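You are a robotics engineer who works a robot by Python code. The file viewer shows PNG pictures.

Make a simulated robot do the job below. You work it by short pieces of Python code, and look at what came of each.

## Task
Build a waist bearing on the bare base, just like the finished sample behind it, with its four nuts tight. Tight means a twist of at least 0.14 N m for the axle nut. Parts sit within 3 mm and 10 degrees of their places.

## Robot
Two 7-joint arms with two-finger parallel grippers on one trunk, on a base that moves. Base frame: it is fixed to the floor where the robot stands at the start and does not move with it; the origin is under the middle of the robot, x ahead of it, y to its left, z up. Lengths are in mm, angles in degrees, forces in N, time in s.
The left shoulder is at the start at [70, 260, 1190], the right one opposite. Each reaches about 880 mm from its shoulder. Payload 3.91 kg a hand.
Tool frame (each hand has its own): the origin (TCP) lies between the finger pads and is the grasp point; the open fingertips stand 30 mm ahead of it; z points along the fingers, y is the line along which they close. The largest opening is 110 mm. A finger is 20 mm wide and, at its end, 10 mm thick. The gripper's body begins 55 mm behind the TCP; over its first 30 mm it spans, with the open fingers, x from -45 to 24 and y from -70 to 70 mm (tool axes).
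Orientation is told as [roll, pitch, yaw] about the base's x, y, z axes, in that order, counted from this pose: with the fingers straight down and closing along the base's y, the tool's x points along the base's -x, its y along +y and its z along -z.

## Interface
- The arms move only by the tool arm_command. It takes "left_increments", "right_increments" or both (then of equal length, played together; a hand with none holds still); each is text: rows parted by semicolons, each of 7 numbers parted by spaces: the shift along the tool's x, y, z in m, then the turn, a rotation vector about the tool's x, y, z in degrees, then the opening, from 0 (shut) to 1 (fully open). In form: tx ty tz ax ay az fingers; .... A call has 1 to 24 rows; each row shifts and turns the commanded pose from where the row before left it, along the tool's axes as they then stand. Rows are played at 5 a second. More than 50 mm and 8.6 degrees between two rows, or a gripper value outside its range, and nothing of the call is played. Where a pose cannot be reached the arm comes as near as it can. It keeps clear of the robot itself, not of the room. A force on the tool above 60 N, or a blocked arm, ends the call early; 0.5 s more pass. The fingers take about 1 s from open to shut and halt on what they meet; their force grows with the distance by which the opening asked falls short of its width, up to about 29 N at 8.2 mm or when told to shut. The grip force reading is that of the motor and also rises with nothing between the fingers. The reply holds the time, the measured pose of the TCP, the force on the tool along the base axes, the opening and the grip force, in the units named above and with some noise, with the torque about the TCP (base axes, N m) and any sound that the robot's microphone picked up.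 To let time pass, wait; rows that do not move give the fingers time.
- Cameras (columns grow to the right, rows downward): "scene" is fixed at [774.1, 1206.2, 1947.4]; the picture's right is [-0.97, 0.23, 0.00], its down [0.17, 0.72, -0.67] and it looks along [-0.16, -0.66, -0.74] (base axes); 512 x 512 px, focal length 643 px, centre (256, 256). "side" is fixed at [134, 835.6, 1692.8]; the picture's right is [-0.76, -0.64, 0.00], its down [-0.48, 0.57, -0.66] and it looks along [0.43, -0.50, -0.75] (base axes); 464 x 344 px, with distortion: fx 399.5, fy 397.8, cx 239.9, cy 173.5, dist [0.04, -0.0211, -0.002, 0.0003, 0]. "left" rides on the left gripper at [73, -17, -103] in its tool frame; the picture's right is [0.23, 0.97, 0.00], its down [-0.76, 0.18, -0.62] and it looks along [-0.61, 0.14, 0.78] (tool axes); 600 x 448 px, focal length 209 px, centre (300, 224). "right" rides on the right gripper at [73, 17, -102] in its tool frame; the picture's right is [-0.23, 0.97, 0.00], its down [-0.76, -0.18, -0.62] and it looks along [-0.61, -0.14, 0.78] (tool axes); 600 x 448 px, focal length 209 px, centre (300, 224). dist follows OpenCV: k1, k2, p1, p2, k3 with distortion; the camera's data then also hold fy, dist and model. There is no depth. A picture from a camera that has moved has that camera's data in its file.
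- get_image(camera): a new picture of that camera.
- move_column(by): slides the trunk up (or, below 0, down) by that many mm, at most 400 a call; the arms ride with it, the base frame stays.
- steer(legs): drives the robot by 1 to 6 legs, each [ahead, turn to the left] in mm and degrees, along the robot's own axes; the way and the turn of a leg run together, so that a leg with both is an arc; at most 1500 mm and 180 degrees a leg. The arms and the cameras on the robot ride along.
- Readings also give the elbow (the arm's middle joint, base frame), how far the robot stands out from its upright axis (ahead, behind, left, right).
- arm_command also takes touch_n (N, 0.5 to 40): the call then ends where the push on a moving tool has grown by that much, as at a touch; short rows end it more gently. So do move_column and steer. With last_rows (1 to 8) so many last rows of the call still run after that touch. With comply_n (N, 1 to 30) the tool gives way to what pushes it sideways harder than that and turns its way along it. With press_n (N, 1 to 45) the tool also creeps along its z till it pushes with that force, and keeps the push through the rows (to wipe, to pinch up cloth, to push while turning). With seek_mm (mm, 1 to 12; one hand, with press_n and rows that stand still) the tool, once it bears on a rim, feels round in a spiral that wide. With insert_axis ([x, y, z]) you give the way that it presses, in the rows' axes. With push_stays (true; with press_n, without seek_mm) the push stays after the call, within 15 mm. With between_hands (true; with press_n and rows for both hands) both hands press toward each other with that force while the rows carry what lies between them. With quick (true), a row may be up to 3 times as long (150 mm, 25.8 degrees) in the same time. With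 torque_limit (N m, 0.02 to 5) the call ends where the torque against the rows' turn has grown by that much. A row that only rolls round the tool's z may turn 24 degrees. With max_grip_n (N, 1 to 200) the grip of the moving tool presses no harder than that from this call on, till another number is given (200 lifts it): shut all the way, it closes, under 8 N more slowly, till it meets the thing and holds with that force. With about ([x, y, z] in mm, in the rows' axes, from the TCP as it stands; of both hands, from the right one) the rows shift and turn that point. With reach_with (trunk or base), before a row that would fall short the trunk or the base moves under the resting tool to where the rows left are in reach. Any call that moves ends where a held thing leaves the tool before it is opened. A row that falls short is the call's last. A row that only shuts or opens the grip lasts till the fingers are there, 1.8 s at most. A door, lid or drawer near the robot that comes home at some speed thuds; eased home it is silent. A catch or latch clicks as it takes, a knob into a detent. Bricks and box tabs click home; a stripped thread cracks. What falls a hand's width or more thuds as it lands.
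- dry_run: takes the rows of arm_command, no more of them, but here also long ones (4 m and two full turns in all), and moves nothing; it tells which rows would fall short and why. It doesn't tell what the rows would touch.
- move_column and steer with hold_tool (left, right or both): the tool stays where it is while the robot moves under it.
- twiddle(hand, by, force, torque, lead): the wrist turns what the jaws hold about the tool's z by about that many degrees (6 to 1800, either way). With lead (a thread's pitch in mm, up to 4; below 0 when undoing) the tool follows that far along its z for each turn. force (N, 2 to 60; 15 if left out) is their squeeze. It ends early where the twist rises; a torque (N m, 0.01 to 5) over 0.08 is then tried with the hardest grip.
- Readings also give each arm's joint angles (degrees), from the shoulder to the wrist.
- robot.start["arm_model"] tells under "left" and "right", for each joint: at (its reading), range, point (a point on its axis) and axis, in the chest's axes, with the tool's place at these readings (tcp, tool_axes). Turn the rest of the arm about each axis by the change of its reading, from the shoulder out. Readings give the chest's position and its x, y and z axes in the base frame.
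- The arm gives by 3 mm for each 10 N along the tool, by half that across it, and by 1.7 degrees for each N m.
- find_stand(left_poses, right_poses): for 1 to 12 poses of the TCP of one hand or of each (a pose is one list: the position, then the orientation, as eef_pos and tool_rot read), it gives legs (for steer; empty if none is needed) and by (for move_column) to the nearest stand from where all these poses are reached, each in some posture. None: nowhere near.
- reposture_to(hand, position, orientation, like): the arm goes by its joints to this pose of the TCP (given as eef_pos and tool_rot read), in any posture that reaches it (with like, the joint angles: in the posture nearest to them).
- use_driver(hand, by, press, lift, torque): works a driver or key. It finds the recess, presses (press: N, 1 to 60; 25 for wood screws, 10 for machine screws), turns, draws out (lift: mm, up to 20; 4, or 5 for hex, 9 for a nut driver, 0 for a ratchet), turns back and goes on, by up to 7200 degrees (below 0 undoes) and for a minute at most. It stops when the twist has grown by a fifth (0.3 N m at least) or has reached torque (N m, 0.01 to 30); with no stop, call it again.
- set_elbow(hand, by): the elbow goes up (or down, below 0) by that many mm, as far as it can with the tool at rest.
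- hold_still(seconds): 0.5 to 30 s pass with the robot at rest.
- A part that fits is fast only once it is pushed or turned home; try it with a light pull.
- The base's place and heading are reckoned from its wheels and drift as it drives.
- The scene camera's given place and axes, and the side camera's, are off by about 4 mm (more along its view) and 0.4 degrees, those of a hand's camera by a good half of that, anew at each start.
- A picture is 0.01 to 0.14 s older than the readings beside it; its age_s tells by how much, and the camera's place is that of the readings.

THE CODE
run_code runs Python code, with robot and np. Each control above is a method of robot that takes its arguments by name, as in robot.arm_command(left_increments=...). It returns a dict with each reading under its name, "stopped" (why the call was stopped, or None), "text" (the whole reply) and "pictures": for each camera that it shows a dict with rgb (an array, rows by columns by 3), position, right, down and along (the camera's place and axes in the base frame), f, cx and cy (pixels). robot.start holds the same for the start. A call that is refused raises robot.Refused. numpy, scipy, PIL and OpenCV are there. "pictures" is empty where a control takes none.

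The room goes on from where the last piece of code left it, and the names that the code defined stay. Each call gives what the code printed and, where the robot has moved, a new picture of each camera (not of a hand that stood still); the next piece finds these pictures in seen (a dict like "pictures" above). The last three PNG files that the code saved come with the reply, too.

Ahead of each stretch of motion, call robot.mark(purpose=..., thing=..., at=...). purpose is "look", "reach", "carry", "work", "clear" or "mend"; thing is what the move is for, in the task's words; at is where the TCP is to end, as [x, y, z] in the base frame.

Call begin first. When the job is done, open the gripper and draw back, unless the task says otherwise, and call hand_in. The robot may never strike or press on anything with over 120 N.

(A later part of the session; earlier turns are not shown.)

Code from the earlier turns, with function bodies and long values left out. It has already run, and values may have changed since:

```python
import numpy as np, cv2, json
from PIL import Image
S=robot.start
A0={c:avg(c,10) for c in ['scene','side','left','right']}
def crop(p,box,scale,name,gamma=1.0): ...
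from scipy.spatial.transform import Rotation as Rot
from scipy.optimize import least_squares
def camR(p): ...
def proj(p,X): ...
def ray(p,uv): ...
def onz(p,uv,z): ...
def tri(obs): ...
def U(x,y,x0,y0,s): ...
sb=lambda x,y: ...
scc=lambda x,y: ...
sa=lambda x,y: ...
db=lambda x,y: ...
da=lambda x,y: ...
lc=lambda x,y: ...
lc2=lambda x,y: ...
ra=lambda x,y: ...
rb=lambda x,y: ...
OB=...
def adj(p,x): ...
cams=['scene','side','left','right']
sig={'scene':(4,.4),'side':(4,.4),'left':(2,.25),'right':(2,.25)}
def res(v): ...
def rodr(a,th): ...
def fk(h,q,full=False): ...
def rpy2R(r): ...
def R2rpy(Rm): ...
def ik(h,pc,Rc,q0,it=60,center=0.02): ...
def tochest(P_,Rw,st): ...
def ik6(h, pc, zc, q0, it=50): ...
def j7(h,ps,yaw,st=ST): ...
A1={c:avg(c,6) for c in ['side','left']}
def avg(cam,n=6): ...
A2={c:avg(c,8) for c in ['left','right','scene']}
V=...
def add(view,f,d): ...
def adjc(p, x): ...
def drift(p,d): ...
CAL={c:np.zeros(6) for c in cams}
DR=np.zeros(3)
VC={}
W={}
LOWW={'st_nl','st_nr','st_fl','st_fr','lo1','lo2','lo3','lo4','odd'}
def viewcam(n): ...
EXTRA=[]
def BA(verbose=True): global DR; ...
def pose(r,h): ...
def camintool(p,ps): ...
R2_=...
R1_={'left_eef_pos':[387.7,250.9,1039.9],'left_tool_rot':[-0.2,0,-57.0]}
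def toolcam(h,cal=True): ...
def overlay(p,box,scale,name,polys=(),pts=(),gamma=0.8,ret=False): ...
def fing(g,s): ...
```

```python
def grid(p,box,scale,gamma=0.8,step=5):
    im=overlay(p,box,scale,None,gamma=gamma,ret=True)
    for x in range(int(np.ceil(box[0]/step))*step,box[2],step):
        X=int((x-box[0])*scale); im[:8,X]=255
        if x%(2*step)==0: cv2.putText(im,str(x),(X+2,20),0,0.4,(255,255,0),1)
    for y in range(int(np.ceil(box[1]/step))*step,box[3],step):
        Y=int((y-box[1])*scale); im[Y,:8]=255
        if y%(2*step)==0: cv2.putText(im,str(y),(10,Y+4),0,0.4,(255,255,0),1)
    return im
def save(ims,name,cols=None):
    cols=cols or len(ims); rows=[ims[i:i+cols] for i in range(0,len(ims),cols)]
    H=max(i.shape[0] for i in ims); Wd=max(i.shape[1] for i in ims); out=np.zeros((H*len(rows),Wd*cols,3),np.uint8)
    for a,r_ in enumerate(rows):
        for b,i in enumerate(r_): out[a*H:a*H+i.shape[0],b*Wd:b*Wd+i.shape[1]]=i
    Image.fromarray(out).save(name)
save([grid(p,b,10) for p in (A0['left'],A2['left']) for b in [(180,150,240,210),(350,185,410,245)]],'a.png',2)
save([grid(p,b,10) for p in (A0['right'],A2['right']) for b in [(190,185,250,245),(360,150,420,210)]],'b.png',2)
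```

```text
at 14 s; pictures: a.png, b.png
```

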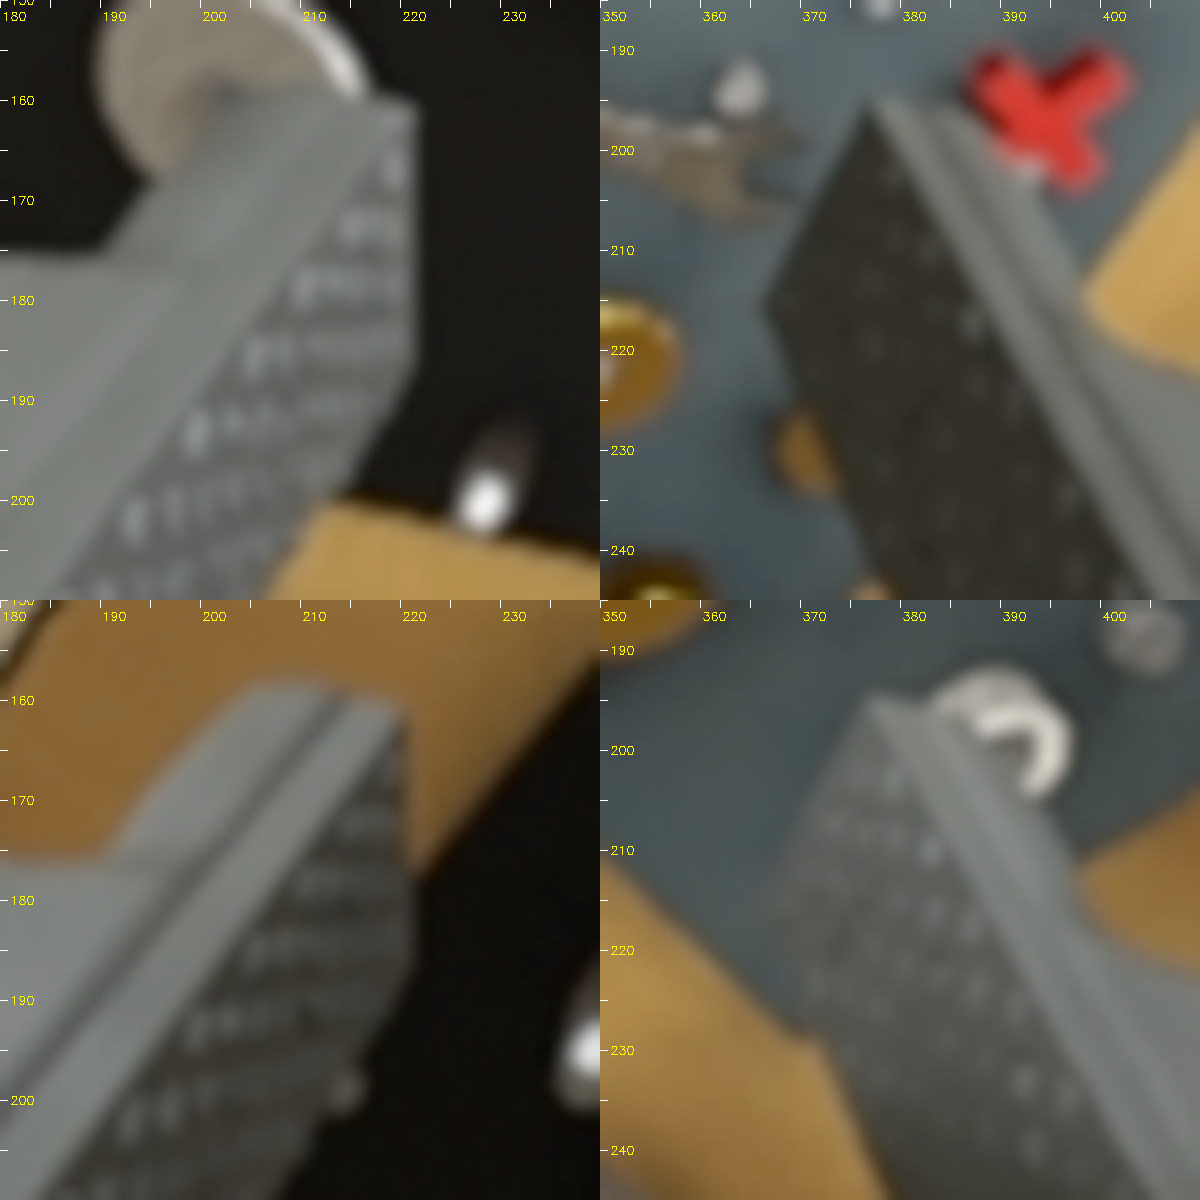

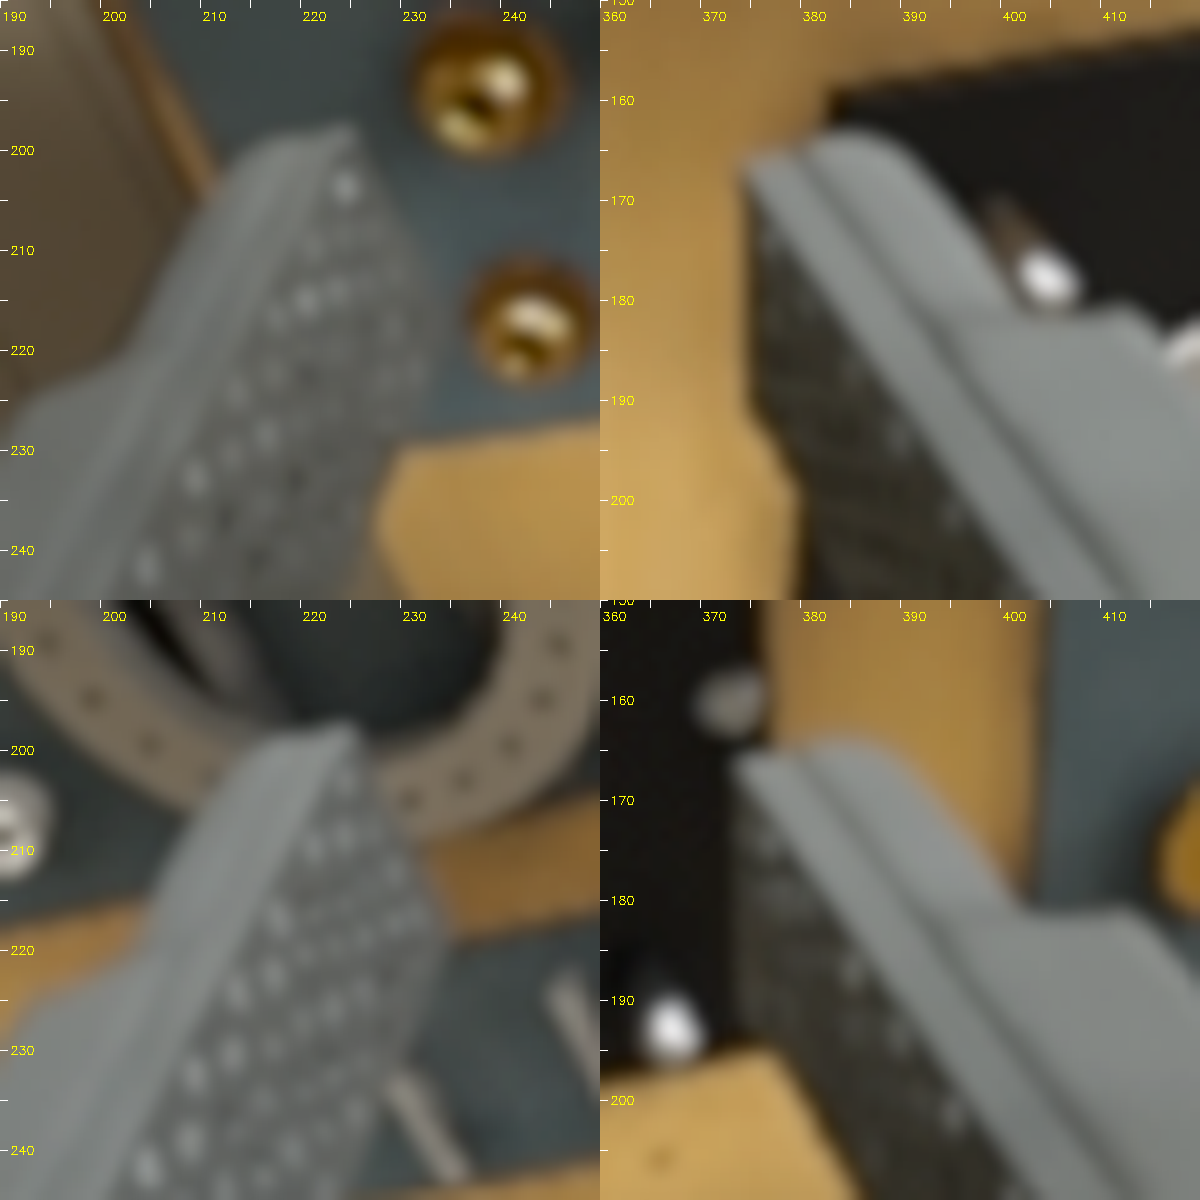

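```python
def nomcam(h):
    s=-1 if h=='left' else 1
    al=np.array([-0.6075,-s*0.1415,0.7816]); al/=np.linalg.norm(al); rg=np.array([-s*17,73,0.]); rg/=np.linalg.norm(rg)
    return {'position':np.array([73,s*17,-102.7]),'right':rg,'along':al,'down':np.cross(al,rg),'f':208.7,'cx':300.,'cy':224.}
def toolcam(h,cal=True): return adjc(nomcam(h),CAL[h]) if cal else nomcam(h)
FO={'left':[([10,-55,30],(221.1,160.6)),([-10,-55,30],(221.3,186.3)),([10,55,30],(376.6,194.5)),([-10,55,30],(365.8,215.8))],
    'right':[([10,-55,30],(225.3,197.0)),([-10,-55,30],(235.3,218.2)),([10,55,30],(373.7,165.6)),([-10,55,30],(374.2,190.3))]}
def fres(h,c=True): return (proj(toolcam(h,c),[a for a,b in FO[h]])-[b for a,b in FO[h]])
print(fres('left',False),fres('right',False))
EXTRA[:]=[lambda D:np.r_[fres('left').ravel(),fres('right').ravel()]/0.3]
import inspect
VS=[0.7,0.1]
def BA(verbose=True,nfev=25):
    global DR
    ks=[k for k in OB if len(OB[k])>=2]; hv=[n for n in V if V[n][1] in('left','right')]
    Xi=np.array([W[k] if k in W else tri([(viewcam(c),uv) for c,uv in OB[k]])[0] for k in ks])
    byv={n:[(j,uv,(1.0 if k in LOWW else 0.3)) for j,k in enumerate(ks) for c,uv in OB[k] if c==n] for n in V}
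    byv={n:(np.array([a[0] for a in b],int),np.array([a[1] for a in b]),np.array([a[2] for a in b])) for n,b in byv.items() if b}
    n0=27+6*len(hv)
    def unpack(v):
        global DR
        for i,c in enumerate(cams): CAL[c]=v[6*i:6*i+6]
        DR=v[24:27]
        for i,n in enumerate(hv): VC[n]=v[27+6*i:33+6*i]
        return v[n0:].reshape(-1,3)
    def res(v):
        X=unpack(v); r=[]
        for c in cams: r+=[CAL[c][:3]/sig[c][0]*[1,1,0.6],CAL[c][3:]/sig[c][1]]
        r.append(DR/[20,20,3])
        for n in hv: r+=[VC[n][:3]/VS[0],VC[n][3:]/VS[1]]
        for n,(j,uv,s) in byv.items():
            e=((proj(viewcam(n),X[j])-uv)/s[:,None]).ravel(); r.append(np.sign(e)*np.sqrt(2*(np.sqrt(1+e*e)-1)))
        D=dict(zip(ks,X))
        for f in EXTRA: r.append(np.atleast_1d(f(D)))
        return np.concatenate(r)
    v0=np.r_[np.concatenate([CAL[c] for c in cams]),DR,np.concatenate([VC.get(n,np.zeros(6)) for n in hv]),Xi.ravel()]
    so=least_squares(res,v0,max_nfev=nfev); X=unpack(so.x)
    for k,x in zip(ks,X): W[k]=x.copy()
    with np.printoptions(precision=2):
        print({c:CAL[c] for c in cams},DR,so.cost)
        for n in hv: print(n,VC[n])
    if verbose:
      print('; '.join('%s %s %.1f'%(k,W[k],max(np.abs(proj(viewcam(c),W[k])[0]-uv).max() for c,uv in OB[k])) for k in ks))
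BA()
print(fres('left'),fres('right'))
```

```text
[[ 0.5 -0.1]
 [ 0.4  0.8]
 [-0.  -0.7]
 [-0.7 -0.5]] [[-1.9 -3.2]
 [-0.4 -2.9]
 [ 4.7 -5.1]
 [ 4.1 -3.2]]
{'scene': array([ 3.18, -1.44,  1.58, -0.27,  0.22, -0.03]), 'side': array([-1.15,  0.86,  0.75,  0.13,  0.09,  0.17]), 'left': array([-0.85, -0.52,  0.88, -0.09,  0.32, -0.18]), 'right': array([ 0.49, -1.04, -5.65,  0.24,  0.16,  0.02])} [-2.52  2.94 -0.02] 96.92298095031387
left [-0.26  0.08  0.15  0.02  0.11  0.  ]
right [ 0.33 -0.46 -0.37  0.03  0.04 -0.05]
L1 [ 0.08  0.6  -0.05 -0.06 -0.01  0.06]
L2 [ 0.68 -0.05  0.43 -0.01  0.01 -0.05]
R2 [-0.47 -0.41 -0.35  0.04 -0.02 -0.03]
matL_near_r [443.  425.5 799.9] 0.4; matL_far_r [760.8 407.5 801.7] 0.4; matL_far_l [777.6 715.6 801.7] 0.6; matL_near_l [459.9 732.5 800.7] 0.2; up1 [634.4 458.6 816.4] 0.4; up2 [638.7 533.8 816. ] 0.2; up3 [642.6 609.2 816. ] 0.2; up4 [646.7 683.9 816.3] 0.4; sp1 [484.8 476.9 816. ] 0.4; sp2 [503.9 674.  816.1] 0.2; sp3 [719.4 479.5 815.8] 0.1; sp4 [ 547.  -130.9  815. ] 0.4; nut1 [532.6 489.4 809.1] 0.2; nut2 [529.7 634.7 808.4] 0.4; nut3 [668.3  36.3 806.8] 0.7; ringend [576.2 477.9 811.3] 0.5; hubB_shaft [710.4 577.3 845.6] 1.0; hubA_hole [509.  546.8 817.4] 0.5; spider [552.7 683.1 812.5] 0.1; lo1 [723.8 658.1 821.4] 1.3; lo2 [ 451.1 -133.8  818.6] 0.1; lo3 [ 463.3 -196.1  818.5] 0.5; lo4 [ 536.7 -213.8  818.2] 0.6; odd [490.3 631.8 812.9] 0.6; peg1 [554.4 463.2 809. ] 0.4; peg2 [558.3 538.4 809.2] 0.2; peg3 [562.5 613.5 809.3] 0.4; peg4 [482.3 522.4 808.7] 0.3; peg5 [485.7 582.4 808.8] 0.2; peg6 [488.8 642.6 809.8] 0.6; peg7 [718.7 449.3 810.7] 0.1; peg8 [721.4 509.3 809.9] 0.2; peg9 [728.  629.2 811. ] 0.3; base_nr [458.5 164.8 804.1] 0.6; base_nl [469.8 361.1 803.2] 0.6; base_fl [666.6 349.4 801.3] 0.6; scr_n [473.1 262.2 807.2]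 0.3; scr_l [568.  346.6 807.6] 0.3; scr_r [557.6 167.4 807.1] 0.4; st_nl [503.5 323.1 849.5] 1.5; st_nr [497.4 197.  848.3] 0.8; st_fl [627.9 316.3 849.2] 1.0; matR_nl [424.1  94.2 800.9] 0.5; matR_fl [597.8  83.4 799.4] 0.1; matR_nr [ 403.5 -274.6  799.7] 0.6; matS_nl [634.1  82.  799.9] 0.4; matS_fl [722.8  75.6 798.1] 0.7; matS_nr [ 620.4 -164.9  800.8] 0.0; S_nl [782.5 308.1 920.8] 0.2; S_fl [908.5 300.9 920.5] 0.2; S_nr [775.6 183.9 920.8] 0.0; S_fr [901.5 175.5 920.2] 0.1; S_shaft [841.4 241.2 938.8] 0.2; S_scr_n [752.7 246.8 878.3] 0.2; S_scr_l [847.1 332.4 879.1] 0.0; disc [562.3 257.5 811.4] 0.3; st_fr [621.  190.8 849.1] 0.2; scr_f [651.2 252.4 807.7] 0.5
[[ 0.1 -0.4]
 [-0.2  0.6]
 [ 0.4 -0.2]
 [-0.5  0. ]] [[-0.4  0.1]
 [ 0.5 -0.4]
 [ 0.1 -0. ]
 [-0.1  0.4]]
at 14 s; pictures: none, as the robot has not moved
```

```python
CMD={'left':[np.array([508.1,465.1,1039.5]),rpy2R([0,0,-61.9]),110.],'right':[np.array([416.8,217.0,1167.7]),rpy2R([0,0,-4.8]),110.]}
LOG=[]
def yawof(h): return R2rpy(CMD[h][1])[2]
def smooth_poly(pts,rad):
    pts=[np.array(p,float) for p in pts]; out=[pts[0]]
    for i in range(1,len(pts)-1):
        a,b,c=pts[i-1],pts[i],pts[i+1]; la,lc=np.linalg.norm(b-a),np.linalg.norm(c-b)
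        ra=min(rad,la*(0.5 if i>1 else 0.8)); rc=min(rad,lc*(0.5 if i<len(pts)-2 else 0.8))
        p0=b+(a-b)/max(la,1e-6)*ra; p2=b+(c-b)/max(lc,1e-6)*rc
        for t in np.linspace(0,1,12): out.append((1-t)**2*p0+2*t*(1-t)*b+t*t*p2)
    out.append(pts[-1]); return np.array(out)
def plan(h,wps,yaw=None,gap=None,step=38,rad=40,n=None,Rt=None,tw=(0,1),gw=(0,1),dyaw=None):
    p0,Ra,g0=CMD[h]; P_=smooth_poly([p0]+list(wps),rad)
    s=np.r_[0,np.cumsum(np.linalg.norm(np.diff(P_,axis=0),axis=1))]; Lg=s[-1]
    Rb=Rt if Rt is not None else (Ra if yaw is None else rpy2R([0,0,yaw]))
    rv=Rot.from_matrix(Rb@Ra.T).as_rotvec()
    if dyaw is not None: rv=np.radians([0,0,dyaw])
    ang=np.degrees(np.linalg.norm(rv)); g1=g0 if gap is None else gap
    def prof(n):
        w=np.minimum(np.minimum(np.arange(1,n+1),np.arange(n,0,-1)*0.8)/2.0,1.0); return np.cumsum(w)/w.sum()
    def part(n,w):
        t=np.arange(1,n+1)/n; return np.clip((t-w[0])/(w[1]-w[0]),0,1)
    if n is None:
        n=1
        while Lg*np.diff(np.r_[0,prof(n)]).max()>step or ang*np.diff(np.r_[0,part(n,tw)]).max()>8.2: n+=1
    u=prof(n); a=part(n,tw); g=part(n,gw)
    return [(np.array([np.interp(u[i]*Lg,s,P_[:,k]) for k in range(3)]),Rot.from_rotvec(rv*a[i]).as_matrix()@Ra,g0+(g1-g0)*g[i]) for i in range(n)]
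def rows(h,poses,start=None):
    p,Rm,_=start or CMD[h]; out=[]
    for q,Rq,g in poses:
        d=Rm.T@(q-p)/1000; w=np.degrees(Rot.from_matrix(Rm.T@Rq).as_rotvec())
        out.append('%.6f %.6f %.6f %.4f %.4f %.4f %.4f'%(*d,*w,np.clip(g/110,0,1))); p,Rm=q,Rq
    return '; '.join(out)
def show(r,hs):
    for h in hs:
        print(h,'t',r['time_s'],'pos',r[h+'_eef_pos'],'rot',r[h+'_tool_rot'],'cmd',CMD[h][0],R2rpy(CMD[h][1]),'F',r[h+'_force'],'T',r[h+'_ft_torque'],'gap',r[h+'_finger_gap'],r[h+'_gripper_force'],'q',np.round(r[h+'_joint angles']).astype(int).tolist())
    if r['stopped']: print('STOPPED:',r['stopped'])
    ex=[l for l in r['text'].split('\n') if not l.startswith(('left_','right_','time_s','trunk travel','robot x','stands out','chest '))]
    if ex: print(ex)
def play(h,poses,h2=None,poses2=None,quiet=False,**kw):
    global last
    if h2:
        n=max(len(poses),len(poses2)); poses=poses+[poses[-1]]*(n-len(poses)); poses2=poses2+[poses2[-1]]*(n-len(poses2))
    for i in range(0,len(poses),24):
        a={h+'_increments':rows(h,poses[i:i+24])}
        if h2: a[h2+'_increments']=rows(h2,poses2[i:i+24])
        r=robot.arm_command(**a,**kw); last=r; LOG.append({k:v for k,v in r.items() if k!='pictures'})
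        for hh,pp in [(h,poses)]+([(h2,poses2)] if h2 else []):
            CMD[hh]=list(pp[i:i+24][-1])
            if r['stopped'] or 'press_n' in kw or 'comply_n' in kw: CMD[hh][0]=np.array(r[hh+'_eef_pos'],float)
        if r['stopped']: break
    if not quiet: show(r,[h]+([h2] if h2 else []))
    return r
def go(h,wps,yaw=None,gap=None,kw={},**k): return play(h,plan(h,wps,yaw,gap,**k),**kw)
def grip(h,gap,**kw):
    p,Rm,g=CMD[h]; return play(h,[(p,Rm,gap)],**kw)
def look(h,n=6):
    p=avg(h,n); q=adjc(p,CAL[h]); q['raw']=p
    a,b=nomcam(h)['position'],camR(nomcam(h)); Rt=camR(p).T@b; q['tcp']=p['position']-Rt@a; q['Rt']=Rt
    print('cam-tcp',q['tcp'],R2rpy(Rt)); return q
robot.mark(purpose='reach',thing='spacer',at=[485,477,872])
go('left',[[485,477,872]],yaw=-110,gap=38,step=30)
L3=look('left'); look('right',1);
```

```text
left t 15.5 pos [486.9, 476.0, 873.0] rot [-0.1, 0.1, -110.1] cmd [485. 477. 872.] [   0.    0. -110.] F [-0.9, -1.3, -0.1] T [0.01, -0.02, -0.01] gap 38.1 0.1 q [103, 37, -124, 137, -64, -11, 79]
["left joints allow a turn about the tool's z of: [250.0, -90.0]"]
cam-tcp [485.2 476.5 874. ] [  -0.2    0.1 -110.1]
cam-tcp [ 418.3  217.5 1167.4] [ 0.  -0.1 -4.8]
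at 16 s; pictures: scene, left, side
```

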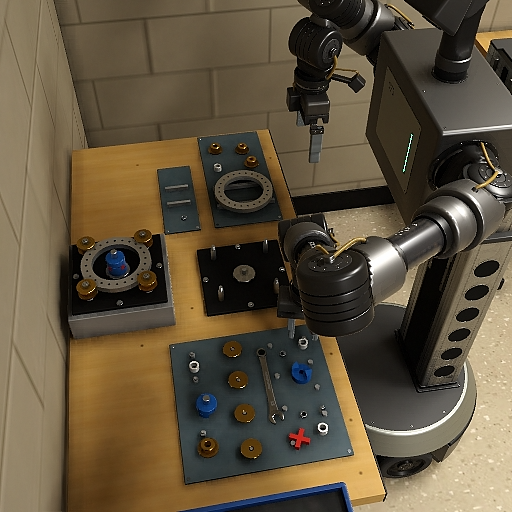

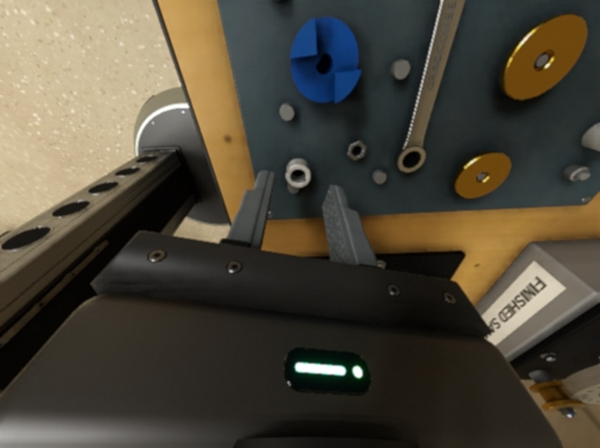

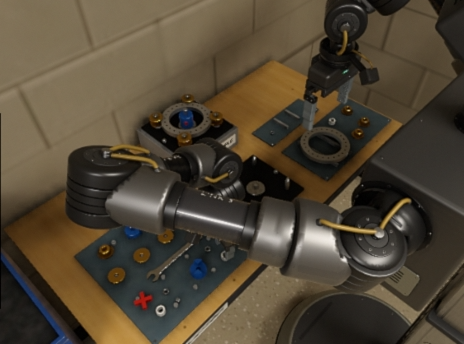

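```python
save([grid(L3,(245,120,435,220),6,0.7)],'a.png')
save([grid(L3,(270,0,420,120),8,0.7)],'b.png')
save([grid(L3,(500,330,600,448),8,0.6)],'c.png')
```

```text
at 16 s; pictures: a.png, b.png, c.png
```

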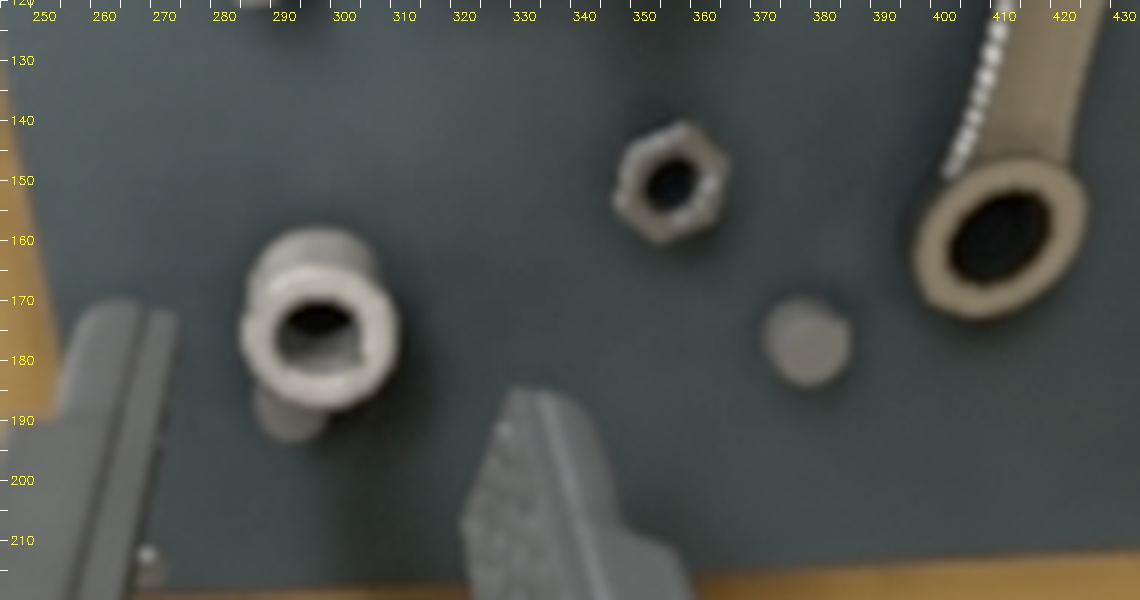

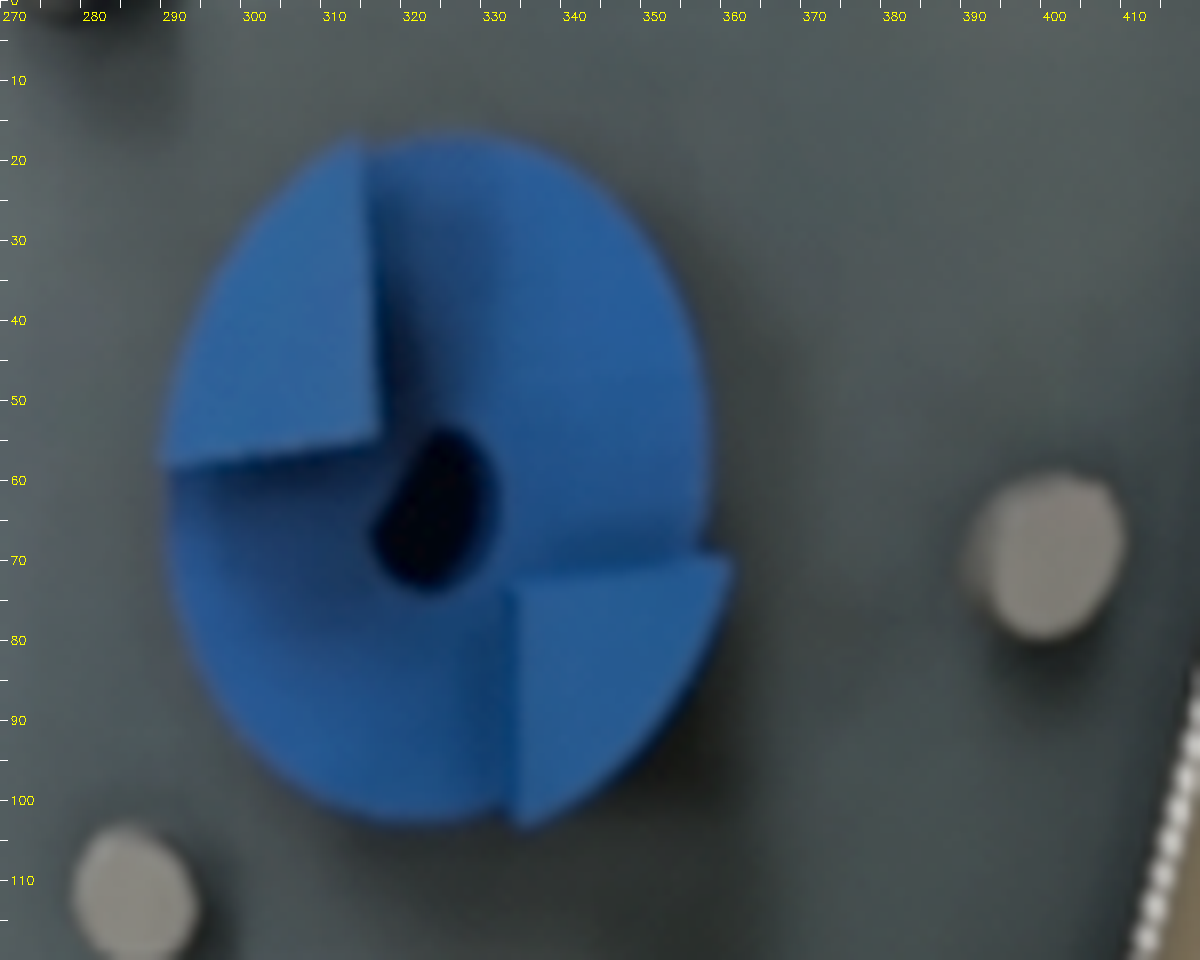

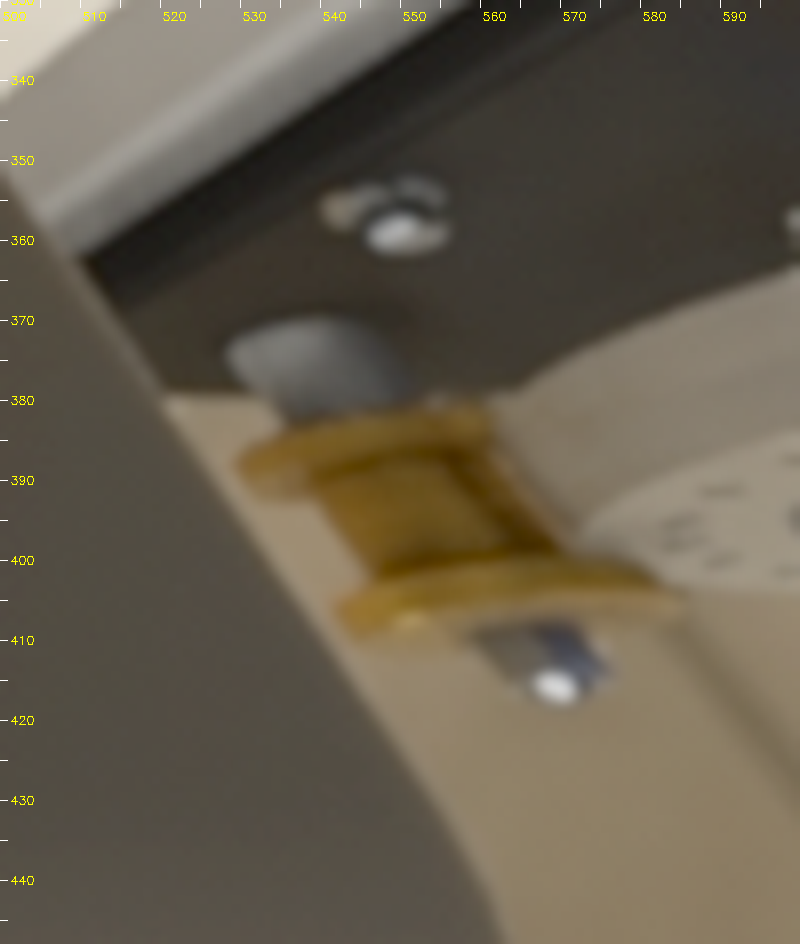

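```python
from scipy.ndimage import map_coordinates, gaussian_filter1d
def samp(p,X):
    uv=proj(p,X.reshape(-1,3))-0.5; im=p['f32']
    return np.stack([map_coordinates(im[:,:,c],[uv[:,1],uv[:,0]],order=3,mode='nearest') for c in range(3)],-1).reshape(X.shape[:-1]+(3,))
def rect(p,c,z,half=25,ppm=12,gamma=0.7,circ=(),lines=()):
    n=int(2*half*ppm); a=(np.arange(n)+0.5)/ppm-half
    X=np.stack([c[0]-a[:,None]+0*a[None,:],c[1]-a[None,:]+0*a[:,None],np.full((n,n),float(z))],-1)
    im=(255*(np.clip(samp(p,X),0,255)/255)**gamma).astype(np.uint8).copy()
    def px(q): return ((half-(q[1]-c[1]))*ppm-0.5,(half-(q[0]-c[0]))*ppm-0.5)
    for q,rr in circ:
        u,v=px(q); cv2.circle(im,(int(u*16),int(v*16)),int(rr*ppm*16),(0,255,0),1,cv2.LINE_AA,4)
    for ln in lines: cv2.polylines(im,[(np.array([px(q) for q in ln])*16).astype(np.int32)],False,(255,0,255),1,cv2.LINE_AA,4)
    st=5 if half<=40 else 20
    for k in range(-int(half//st)*st,int(half//st)*st+1,st):
        t=int(np.clip((half+k)*ppm,0,n-1)); im[:(12 if k==0 else 6),t]=(255,255,0); im[t,:(12 if k==0 else 6)]=(255,255,0)
    cv2.putText(im,'%.1f %.1f %.1f'%(c[0],c[1],z),(14,26),0,0.45,(255,255,0),1)
    return im
def fitc(p,c,z,r0,win=2.0,arc=None,ch=None,sign=0,fixr=False,it=3):
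    c=np.array(c[:2],float); r_=r0
    th=np.radians(np.arange(0,360,4.) if arc is None else np.concatenate([np.arange(a,b,3.) for a,b in arc]))
    for k in range(it):
        w=win if k==0 else max(win/2,1.0); rr=r_+np.arange(-w,w+.01,0.05)
        X=np.stack([c[0]+np.cos(th)[:,None]*rr,c[1]+np.sin(th)[:,None]*rr,np.full((len(th),len(rr)),float(z))],-1)
        I=samp(p,X); G=gaussian_filter1d(I,4,axis=1,order=1)
        g=np.linalg.norm(G,axis=2) if ch is None and sign==0 else (G@np.array(ch if ch is not None else [1,1,1.]))*(sign or 1)
        j=g.argmax(1); ok=(j>1)&(j<len(rr)-2); wt=g.max(1)[ok]; wt=np.clip(wt/np.median(wt),0,1)
        Pn=X[np.arange(len(th)),j][ok,:2]
        f=lambda v:(np.linalg.norm(Pn-v[:2],axis=1)-(r0 if fixr else v[2]))*wt
        so=least_squares(f,[*c,r_],loss='cauchy',f_scale=0.15); c=so.x[:2]; r_=r0 if fixr else so.x[2]
    return np.array([*c,z]),r_,np.median(np.abs(so.fun))
def cmdcam(h,raw):
    # camera place from a blend of the commanded pose and the readings
    t,Rt,_=CMD[h]; n=nomcam(h); q=dict(raw)
    q['position']=t+Rt@n['position']
    for k in ['right','down','along']: q[k]=Rt@n[k]
    return q
r3=cmdcam('left',L3['raw']); r3['position']=r3['position']*0.5+0.25*L3['raw']['position']+0.25*(r3['position']+np.array(last['left_eef_pos'])-CMD['left'][0])
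V['L3']=(r3,'left',0); c3=viewcam('L3')
ims=[];o={}
for k,r0,w in [('sp1',10,2),('nut1',4,2),('peg1',5,2),('peg2',5,2),('peg4',5,2),('ringend',7,2),('up1',20,3),('up2',20,3)]:
    X,rr,e=fitc(c3,W[k],W[k][2],r0,w,sign={'sp1':-1,'nut1':1,'ringend':1}.get(k,0)); print(k,X,X-W[k],round(rr,2),round(e,2)); o[k]=proj(c3,X)[0]
    ims.append(rect(c3,W[k],W[k][2],25,6,circ=[(X,rr)]))
save(ims,'a.png',4)
```

```text
sp1 [484.  474.8 816. ] [-0.8 -2.   0. ] 10.39 0.12
nut1 [532.3 488.  809.1] [-0.3 -1.4  0. ] 3.76 0.1
peg1 [553.8 461.4 809. ] [-0.6 -1.8  0. ] 5.45 0.13
peg2 [558.2 536.9 809.2] [-0.1 -1.4  0. ] 4.95 0.1
peg4 [481.2 521.  808.7] [-1.  -1.4  0. ] 5.21 0.14
ringend [576.  476.3 811.3] [-0.1 -1.6  0. ] 6.83 0.05
up1 [634.6 456.7 816.4] [ 0.2 -1.9  0. ] 20.34 0.11
up2 [638.8 532.2 816. ] [ 0.1 -1.6  0. ] 20.21 0.11
at 16 s; pictures: a.png
```

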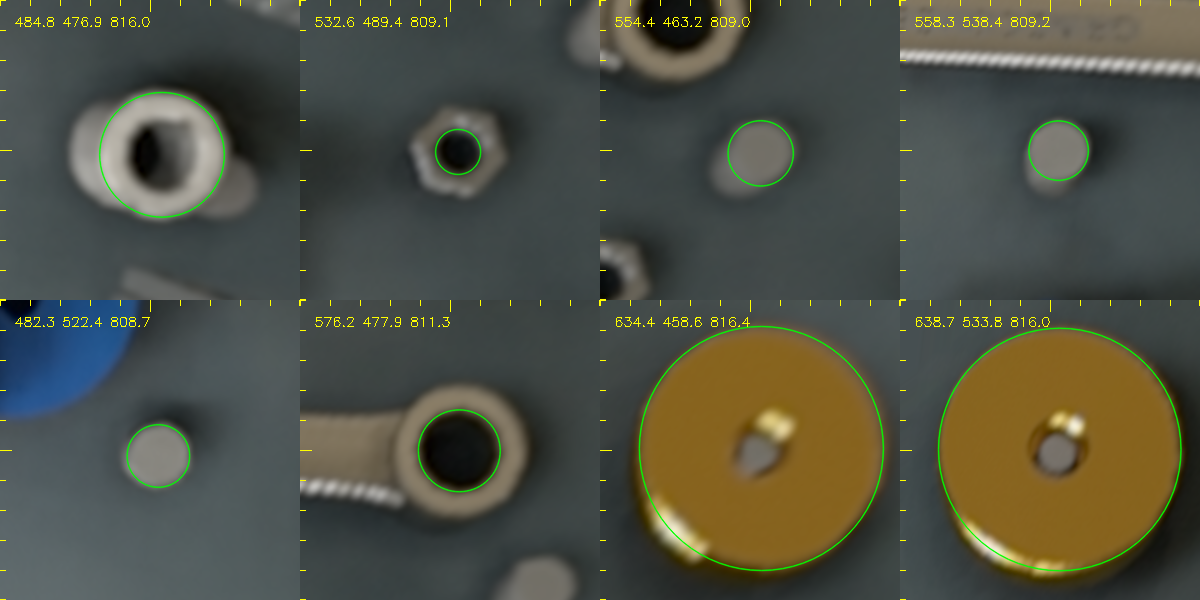

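```python
o['peg1']=np.array([380.3,177.8]); o['hubA_hole']=np.array([324.2,63.3]); o['S_nr']=np.array([570.5,416.5])
del o['S_nr']
add('L3',lambda x,y:np.array([x,y]),o)
FO['left']+=[([10,-19,30],(274.6,171.7)),([10,19,30],(330,184.5)),([-10,19,30],(321.7,207))]
BA(False); print(fres('left').T)
c3=viewcam('L3')
for k in ['sp1','nut1','peg1','up1','matL_near_r','st_nl','st_nr','st_fl','st_fr','scr_n','scr_l','scr_r','scr_f','disc','base_nl']: print(k,W[k])
cc=adjc(cmdcam('left',L3['raw']),CAL['left'])
X,rr,e=fitc(cc,W['sp1'],W['sp1'][2],10.3,2,sign=-1); print(X,rr)
```

```text
{'scene': array([ 3.14, -1.31,  3.94, -0.25,  0.23, -0.03]), 'side': array([-1.39,  0.93,  2.36,  0.15,  0.13,  0.17]), 'left': array([-0.56, -0.56,  1.14, -0.09,  0.26, -0.19]), 'right': array([ 0.61, -0.96, -5.64,  0.27,  0.12,  0.02])} [-2.76  2.79 -0.03] 117.61965648853773
left [-0.39  0.05  0.13  0.03  0.11  0.01]
right [ 0.51 -0.37 -0.4   0.02  0.05 -0.04]
L1 [ 0.    0.69 -0.25 -0.07  0.    0.06]
L2 [ 0.26  0.18  0.36 -0.02 -0.02 -0.05]
R2 [-0.5  -0.43 -0.35  0.04 -0.04 -0.02]
L3 [ 0.2  -0.61  0.07  0.03  0.03 -0.02]
[[-0.2 -0.4  0.4 -0.5  1.3 -0.3 -0.4]
 [-0.5  0.6 -0.2  0.1  0.5 -0.6  0.1]]
sp1 [484.5 476.1 816.9]
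nut1 [532.4 488.8 809.5]
peg1 [553.9 462.7 809.2]
up1 [633.8 457.9 816.8]
matL_near_r [442.7 425.  800.5]
st_nl [503.1 322.8 850. ]
st_nr [496.9 196.9 848.9]
st_fl [627.3 315.9 849.6]
st_fr [620.3 190.5 849.6]
scr_n [472.6 262.  807.7]
scr_l [567.5 346.2 808.1]
scr_r [557.  167.2 807.6]
scr_f [650.5 252.  808.2]
disc [561.7 257.2 811.9]
base_nl [469.4 360.7 803.8]
[483.6 476.1 816.9] 10.271563538764651
at 16 s; pictures: none, as the robot has not moved
```

```python
robot.mark(purpose='reach',thing='spacer',at=[484.2,476.1,834])
go('left',[[484.2,476.1,834]],step=16)
grip('left',0)
G1=look('left',4)
save([grid(G1,(260,140,350,230),10,0.7)],'a.png')
```

```text
left t 16.7 pos [484.8, 476.7, 835.9] rot [-0.1, 0.2, -109.8] cmd [484.2 476.1 834. ] [   0.    0. -110.] F [0.1, 1.5, 5.1] T [0.0, -0.02, 0.0] gap 38.1 0.0 q [97, 36, -125, 134, -63, -16, 76]
["left joints allow a turn about the tool's z of: [240.0, -90.0]"]
left t 17.5 pos [485.1, 476.8, 836.0] rot [-0.1, 0.2, -109.8] cmd [484.2 476.1 834. ] [   0.    0. -110.] F [-0.6, 0.3, 4.8] T [-0.01, -0.03, -0.01] gap 18.6 29.4 q [97, 36, -125, 134, -63, -16, 76]
["left joints allow a turn about the tool's z of: [240.0, -90.0]"]
cam-tcp [484.7 477.3 835.5] [  -0.     0.2 -109.7]
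at 18 s; pictures: scene, left, side, a.png
```

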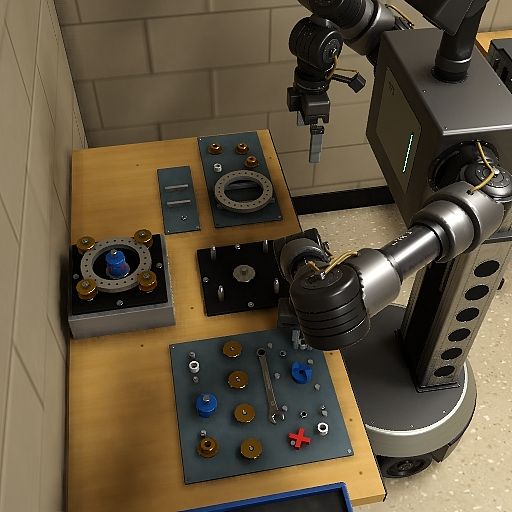

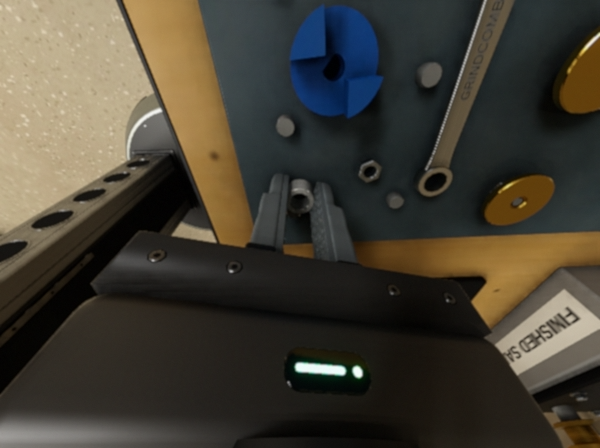

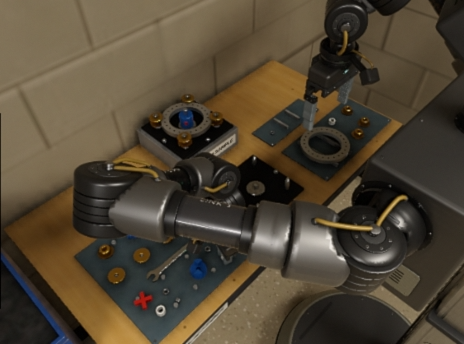

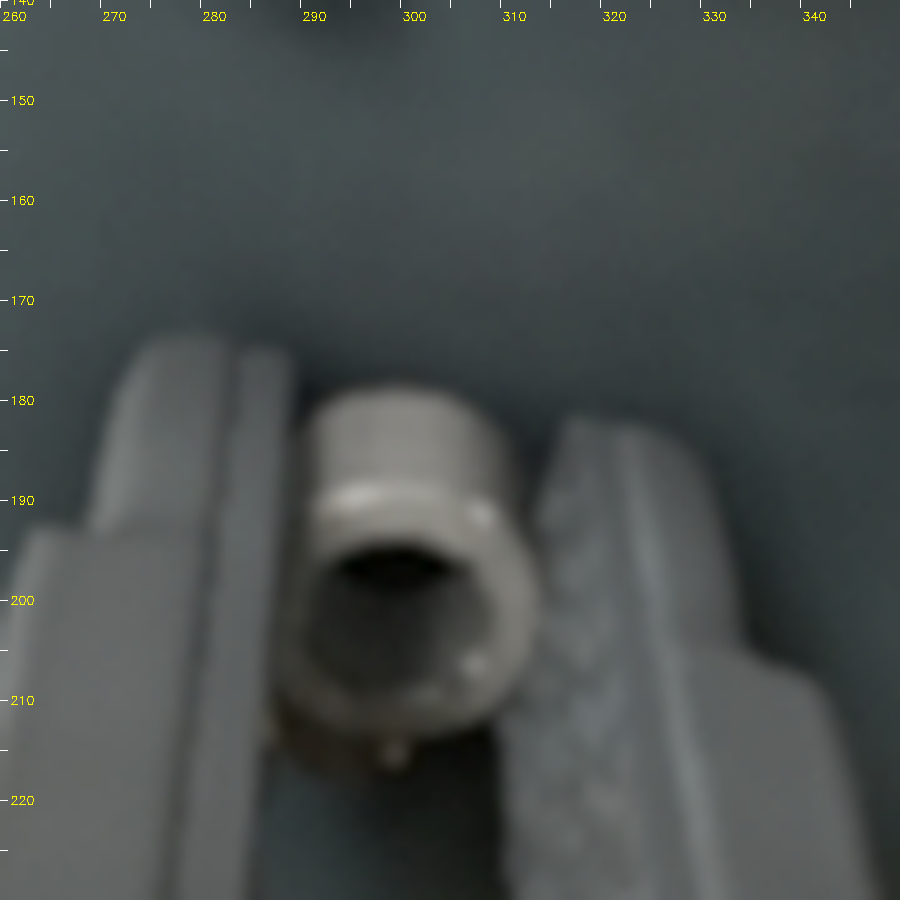

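```python
def blend(h,Lk,r=None,wc=0.4):
    r=r or last; raw=Lk['raw']; q=cmdcam(h,raw); t=CMD[h][0]
    d=(1-wc)*(0.5*(Lk['tcp']-t)+0.5*(np.array(r[h+'_eef_pos'])-t))
    q['position']=q['position']+d
    rv=(1-wc)*0.5*(Rot.from_matrix(Lk['Rt']@CMD[h][1].T).as_rotvec()+Rot.from_matrix(rpy2R(r[h+'_tool_rot'])@CMD[h][1].T).as_rotvec())
    Rd=Rot.from_rotvec(rv).as_matrix(); q['position']=t+d+Rd@(q['position']-t-d)
    for k in ['right','down','along']: q[k]=Rd@q[k]
    q['tcp']=t+d; q['Rt']=Rd@CMD[h][1]
    return q
V['G1']=(blend('left',G1,wc=0),'left',0); c=viewcam('G1')
ims=[];o={}
for k,r0,w in [('nut1',4,2),('peg2',5,2),('peg4',5,2),('ringend',7,2),('up1',20,3)]:
    X,rr,e=fitc(c,W[k],W[k][2],r0,w,sign={'sp1':-1,'nut1':1,'ringend':1}.get(k,0)); print(k,X,X-W[k],round(rr,2),round(e,2)); o[k]=proj(c,X)[0]
    ims.append(rect(c,W[k],W[k][2],25,8,circ=[(X,rr)]))
ims.append(rect(c,W['hubA_hole'],W['hubA_hole'][2],25,8))
save(ims,'a.png',3)
save([rect(viewcam(n),[470,440],803,40,7) for n in ['L2','L3','R2','scene']],'b.png',2)
```

```text
nut1 [532.1 488.  809.5] [-0.2 -0.8  0. ] 3.84 0.12
peg2 [557.7 536.8 809.9] [-0.2 -0.7  0. ] 4.84 0.09
peg4 [481.4 521.  809.4] [-0.4 -0.7  0. ] 5.13 0.13
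ringend [575.4 476.6 811.8] [-0.4 -0.6  0. ] 6.88 0.05
up1 [632.7 457.7 816.8] [-1.1 -0.2  0. ] 20.15 0.09
at 18 s; pictures: a.png, b.png
```

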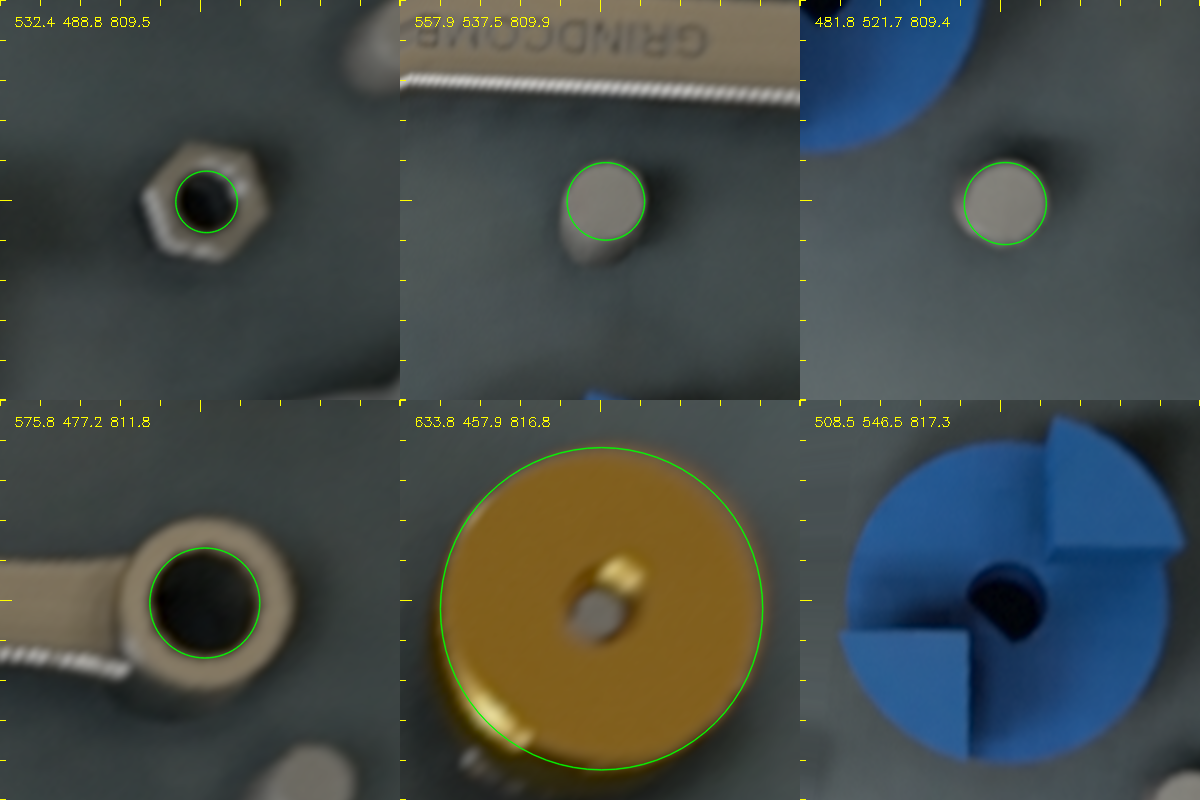

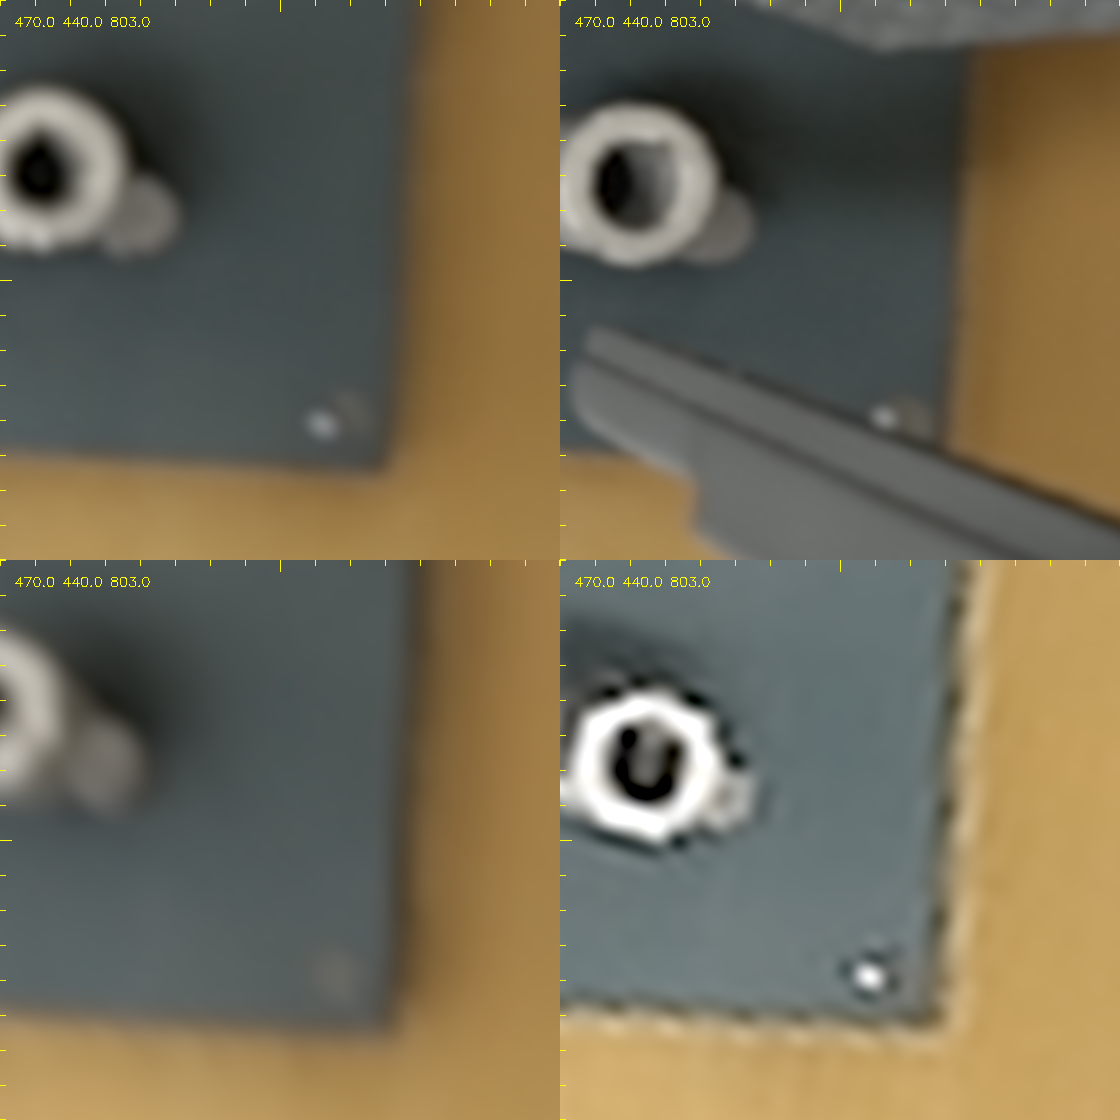

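```python
add('G1',lambda x,y:np.array([x,y]),o)
robot.mark(purpose='carry',thing='spacer',at=[503,323,838])
go('left',[[484,476,900],[503,323,915]],yaw=-90,rad=50)
L4=look('left')
V['L4']=(blend('left',L4),'left',0)
save([grid(L4,(240,100,500,260),4.5,0.6)],'a.png')
```

```text
left t 19.4 pos [506.5, 322.3, 915.0] rot [0.1, 0.0, -89.8] cmd [503. 323. 915.] [  0.   0. -90.] F [0.0, 0.9, -0.9] T [-0.01, -0.01, -0.02] gap 18.6 29.3 q [106, 13, -114, 126, -64, 1, 115]
["left joints allow a turn about the tool's z of: [280.0, -50.0]"]
cam-tcp [505.3 322.2 915.9] [  0.2  -0.  -89.8]
at 19 s; pictures: scene, left, side, a.png
```

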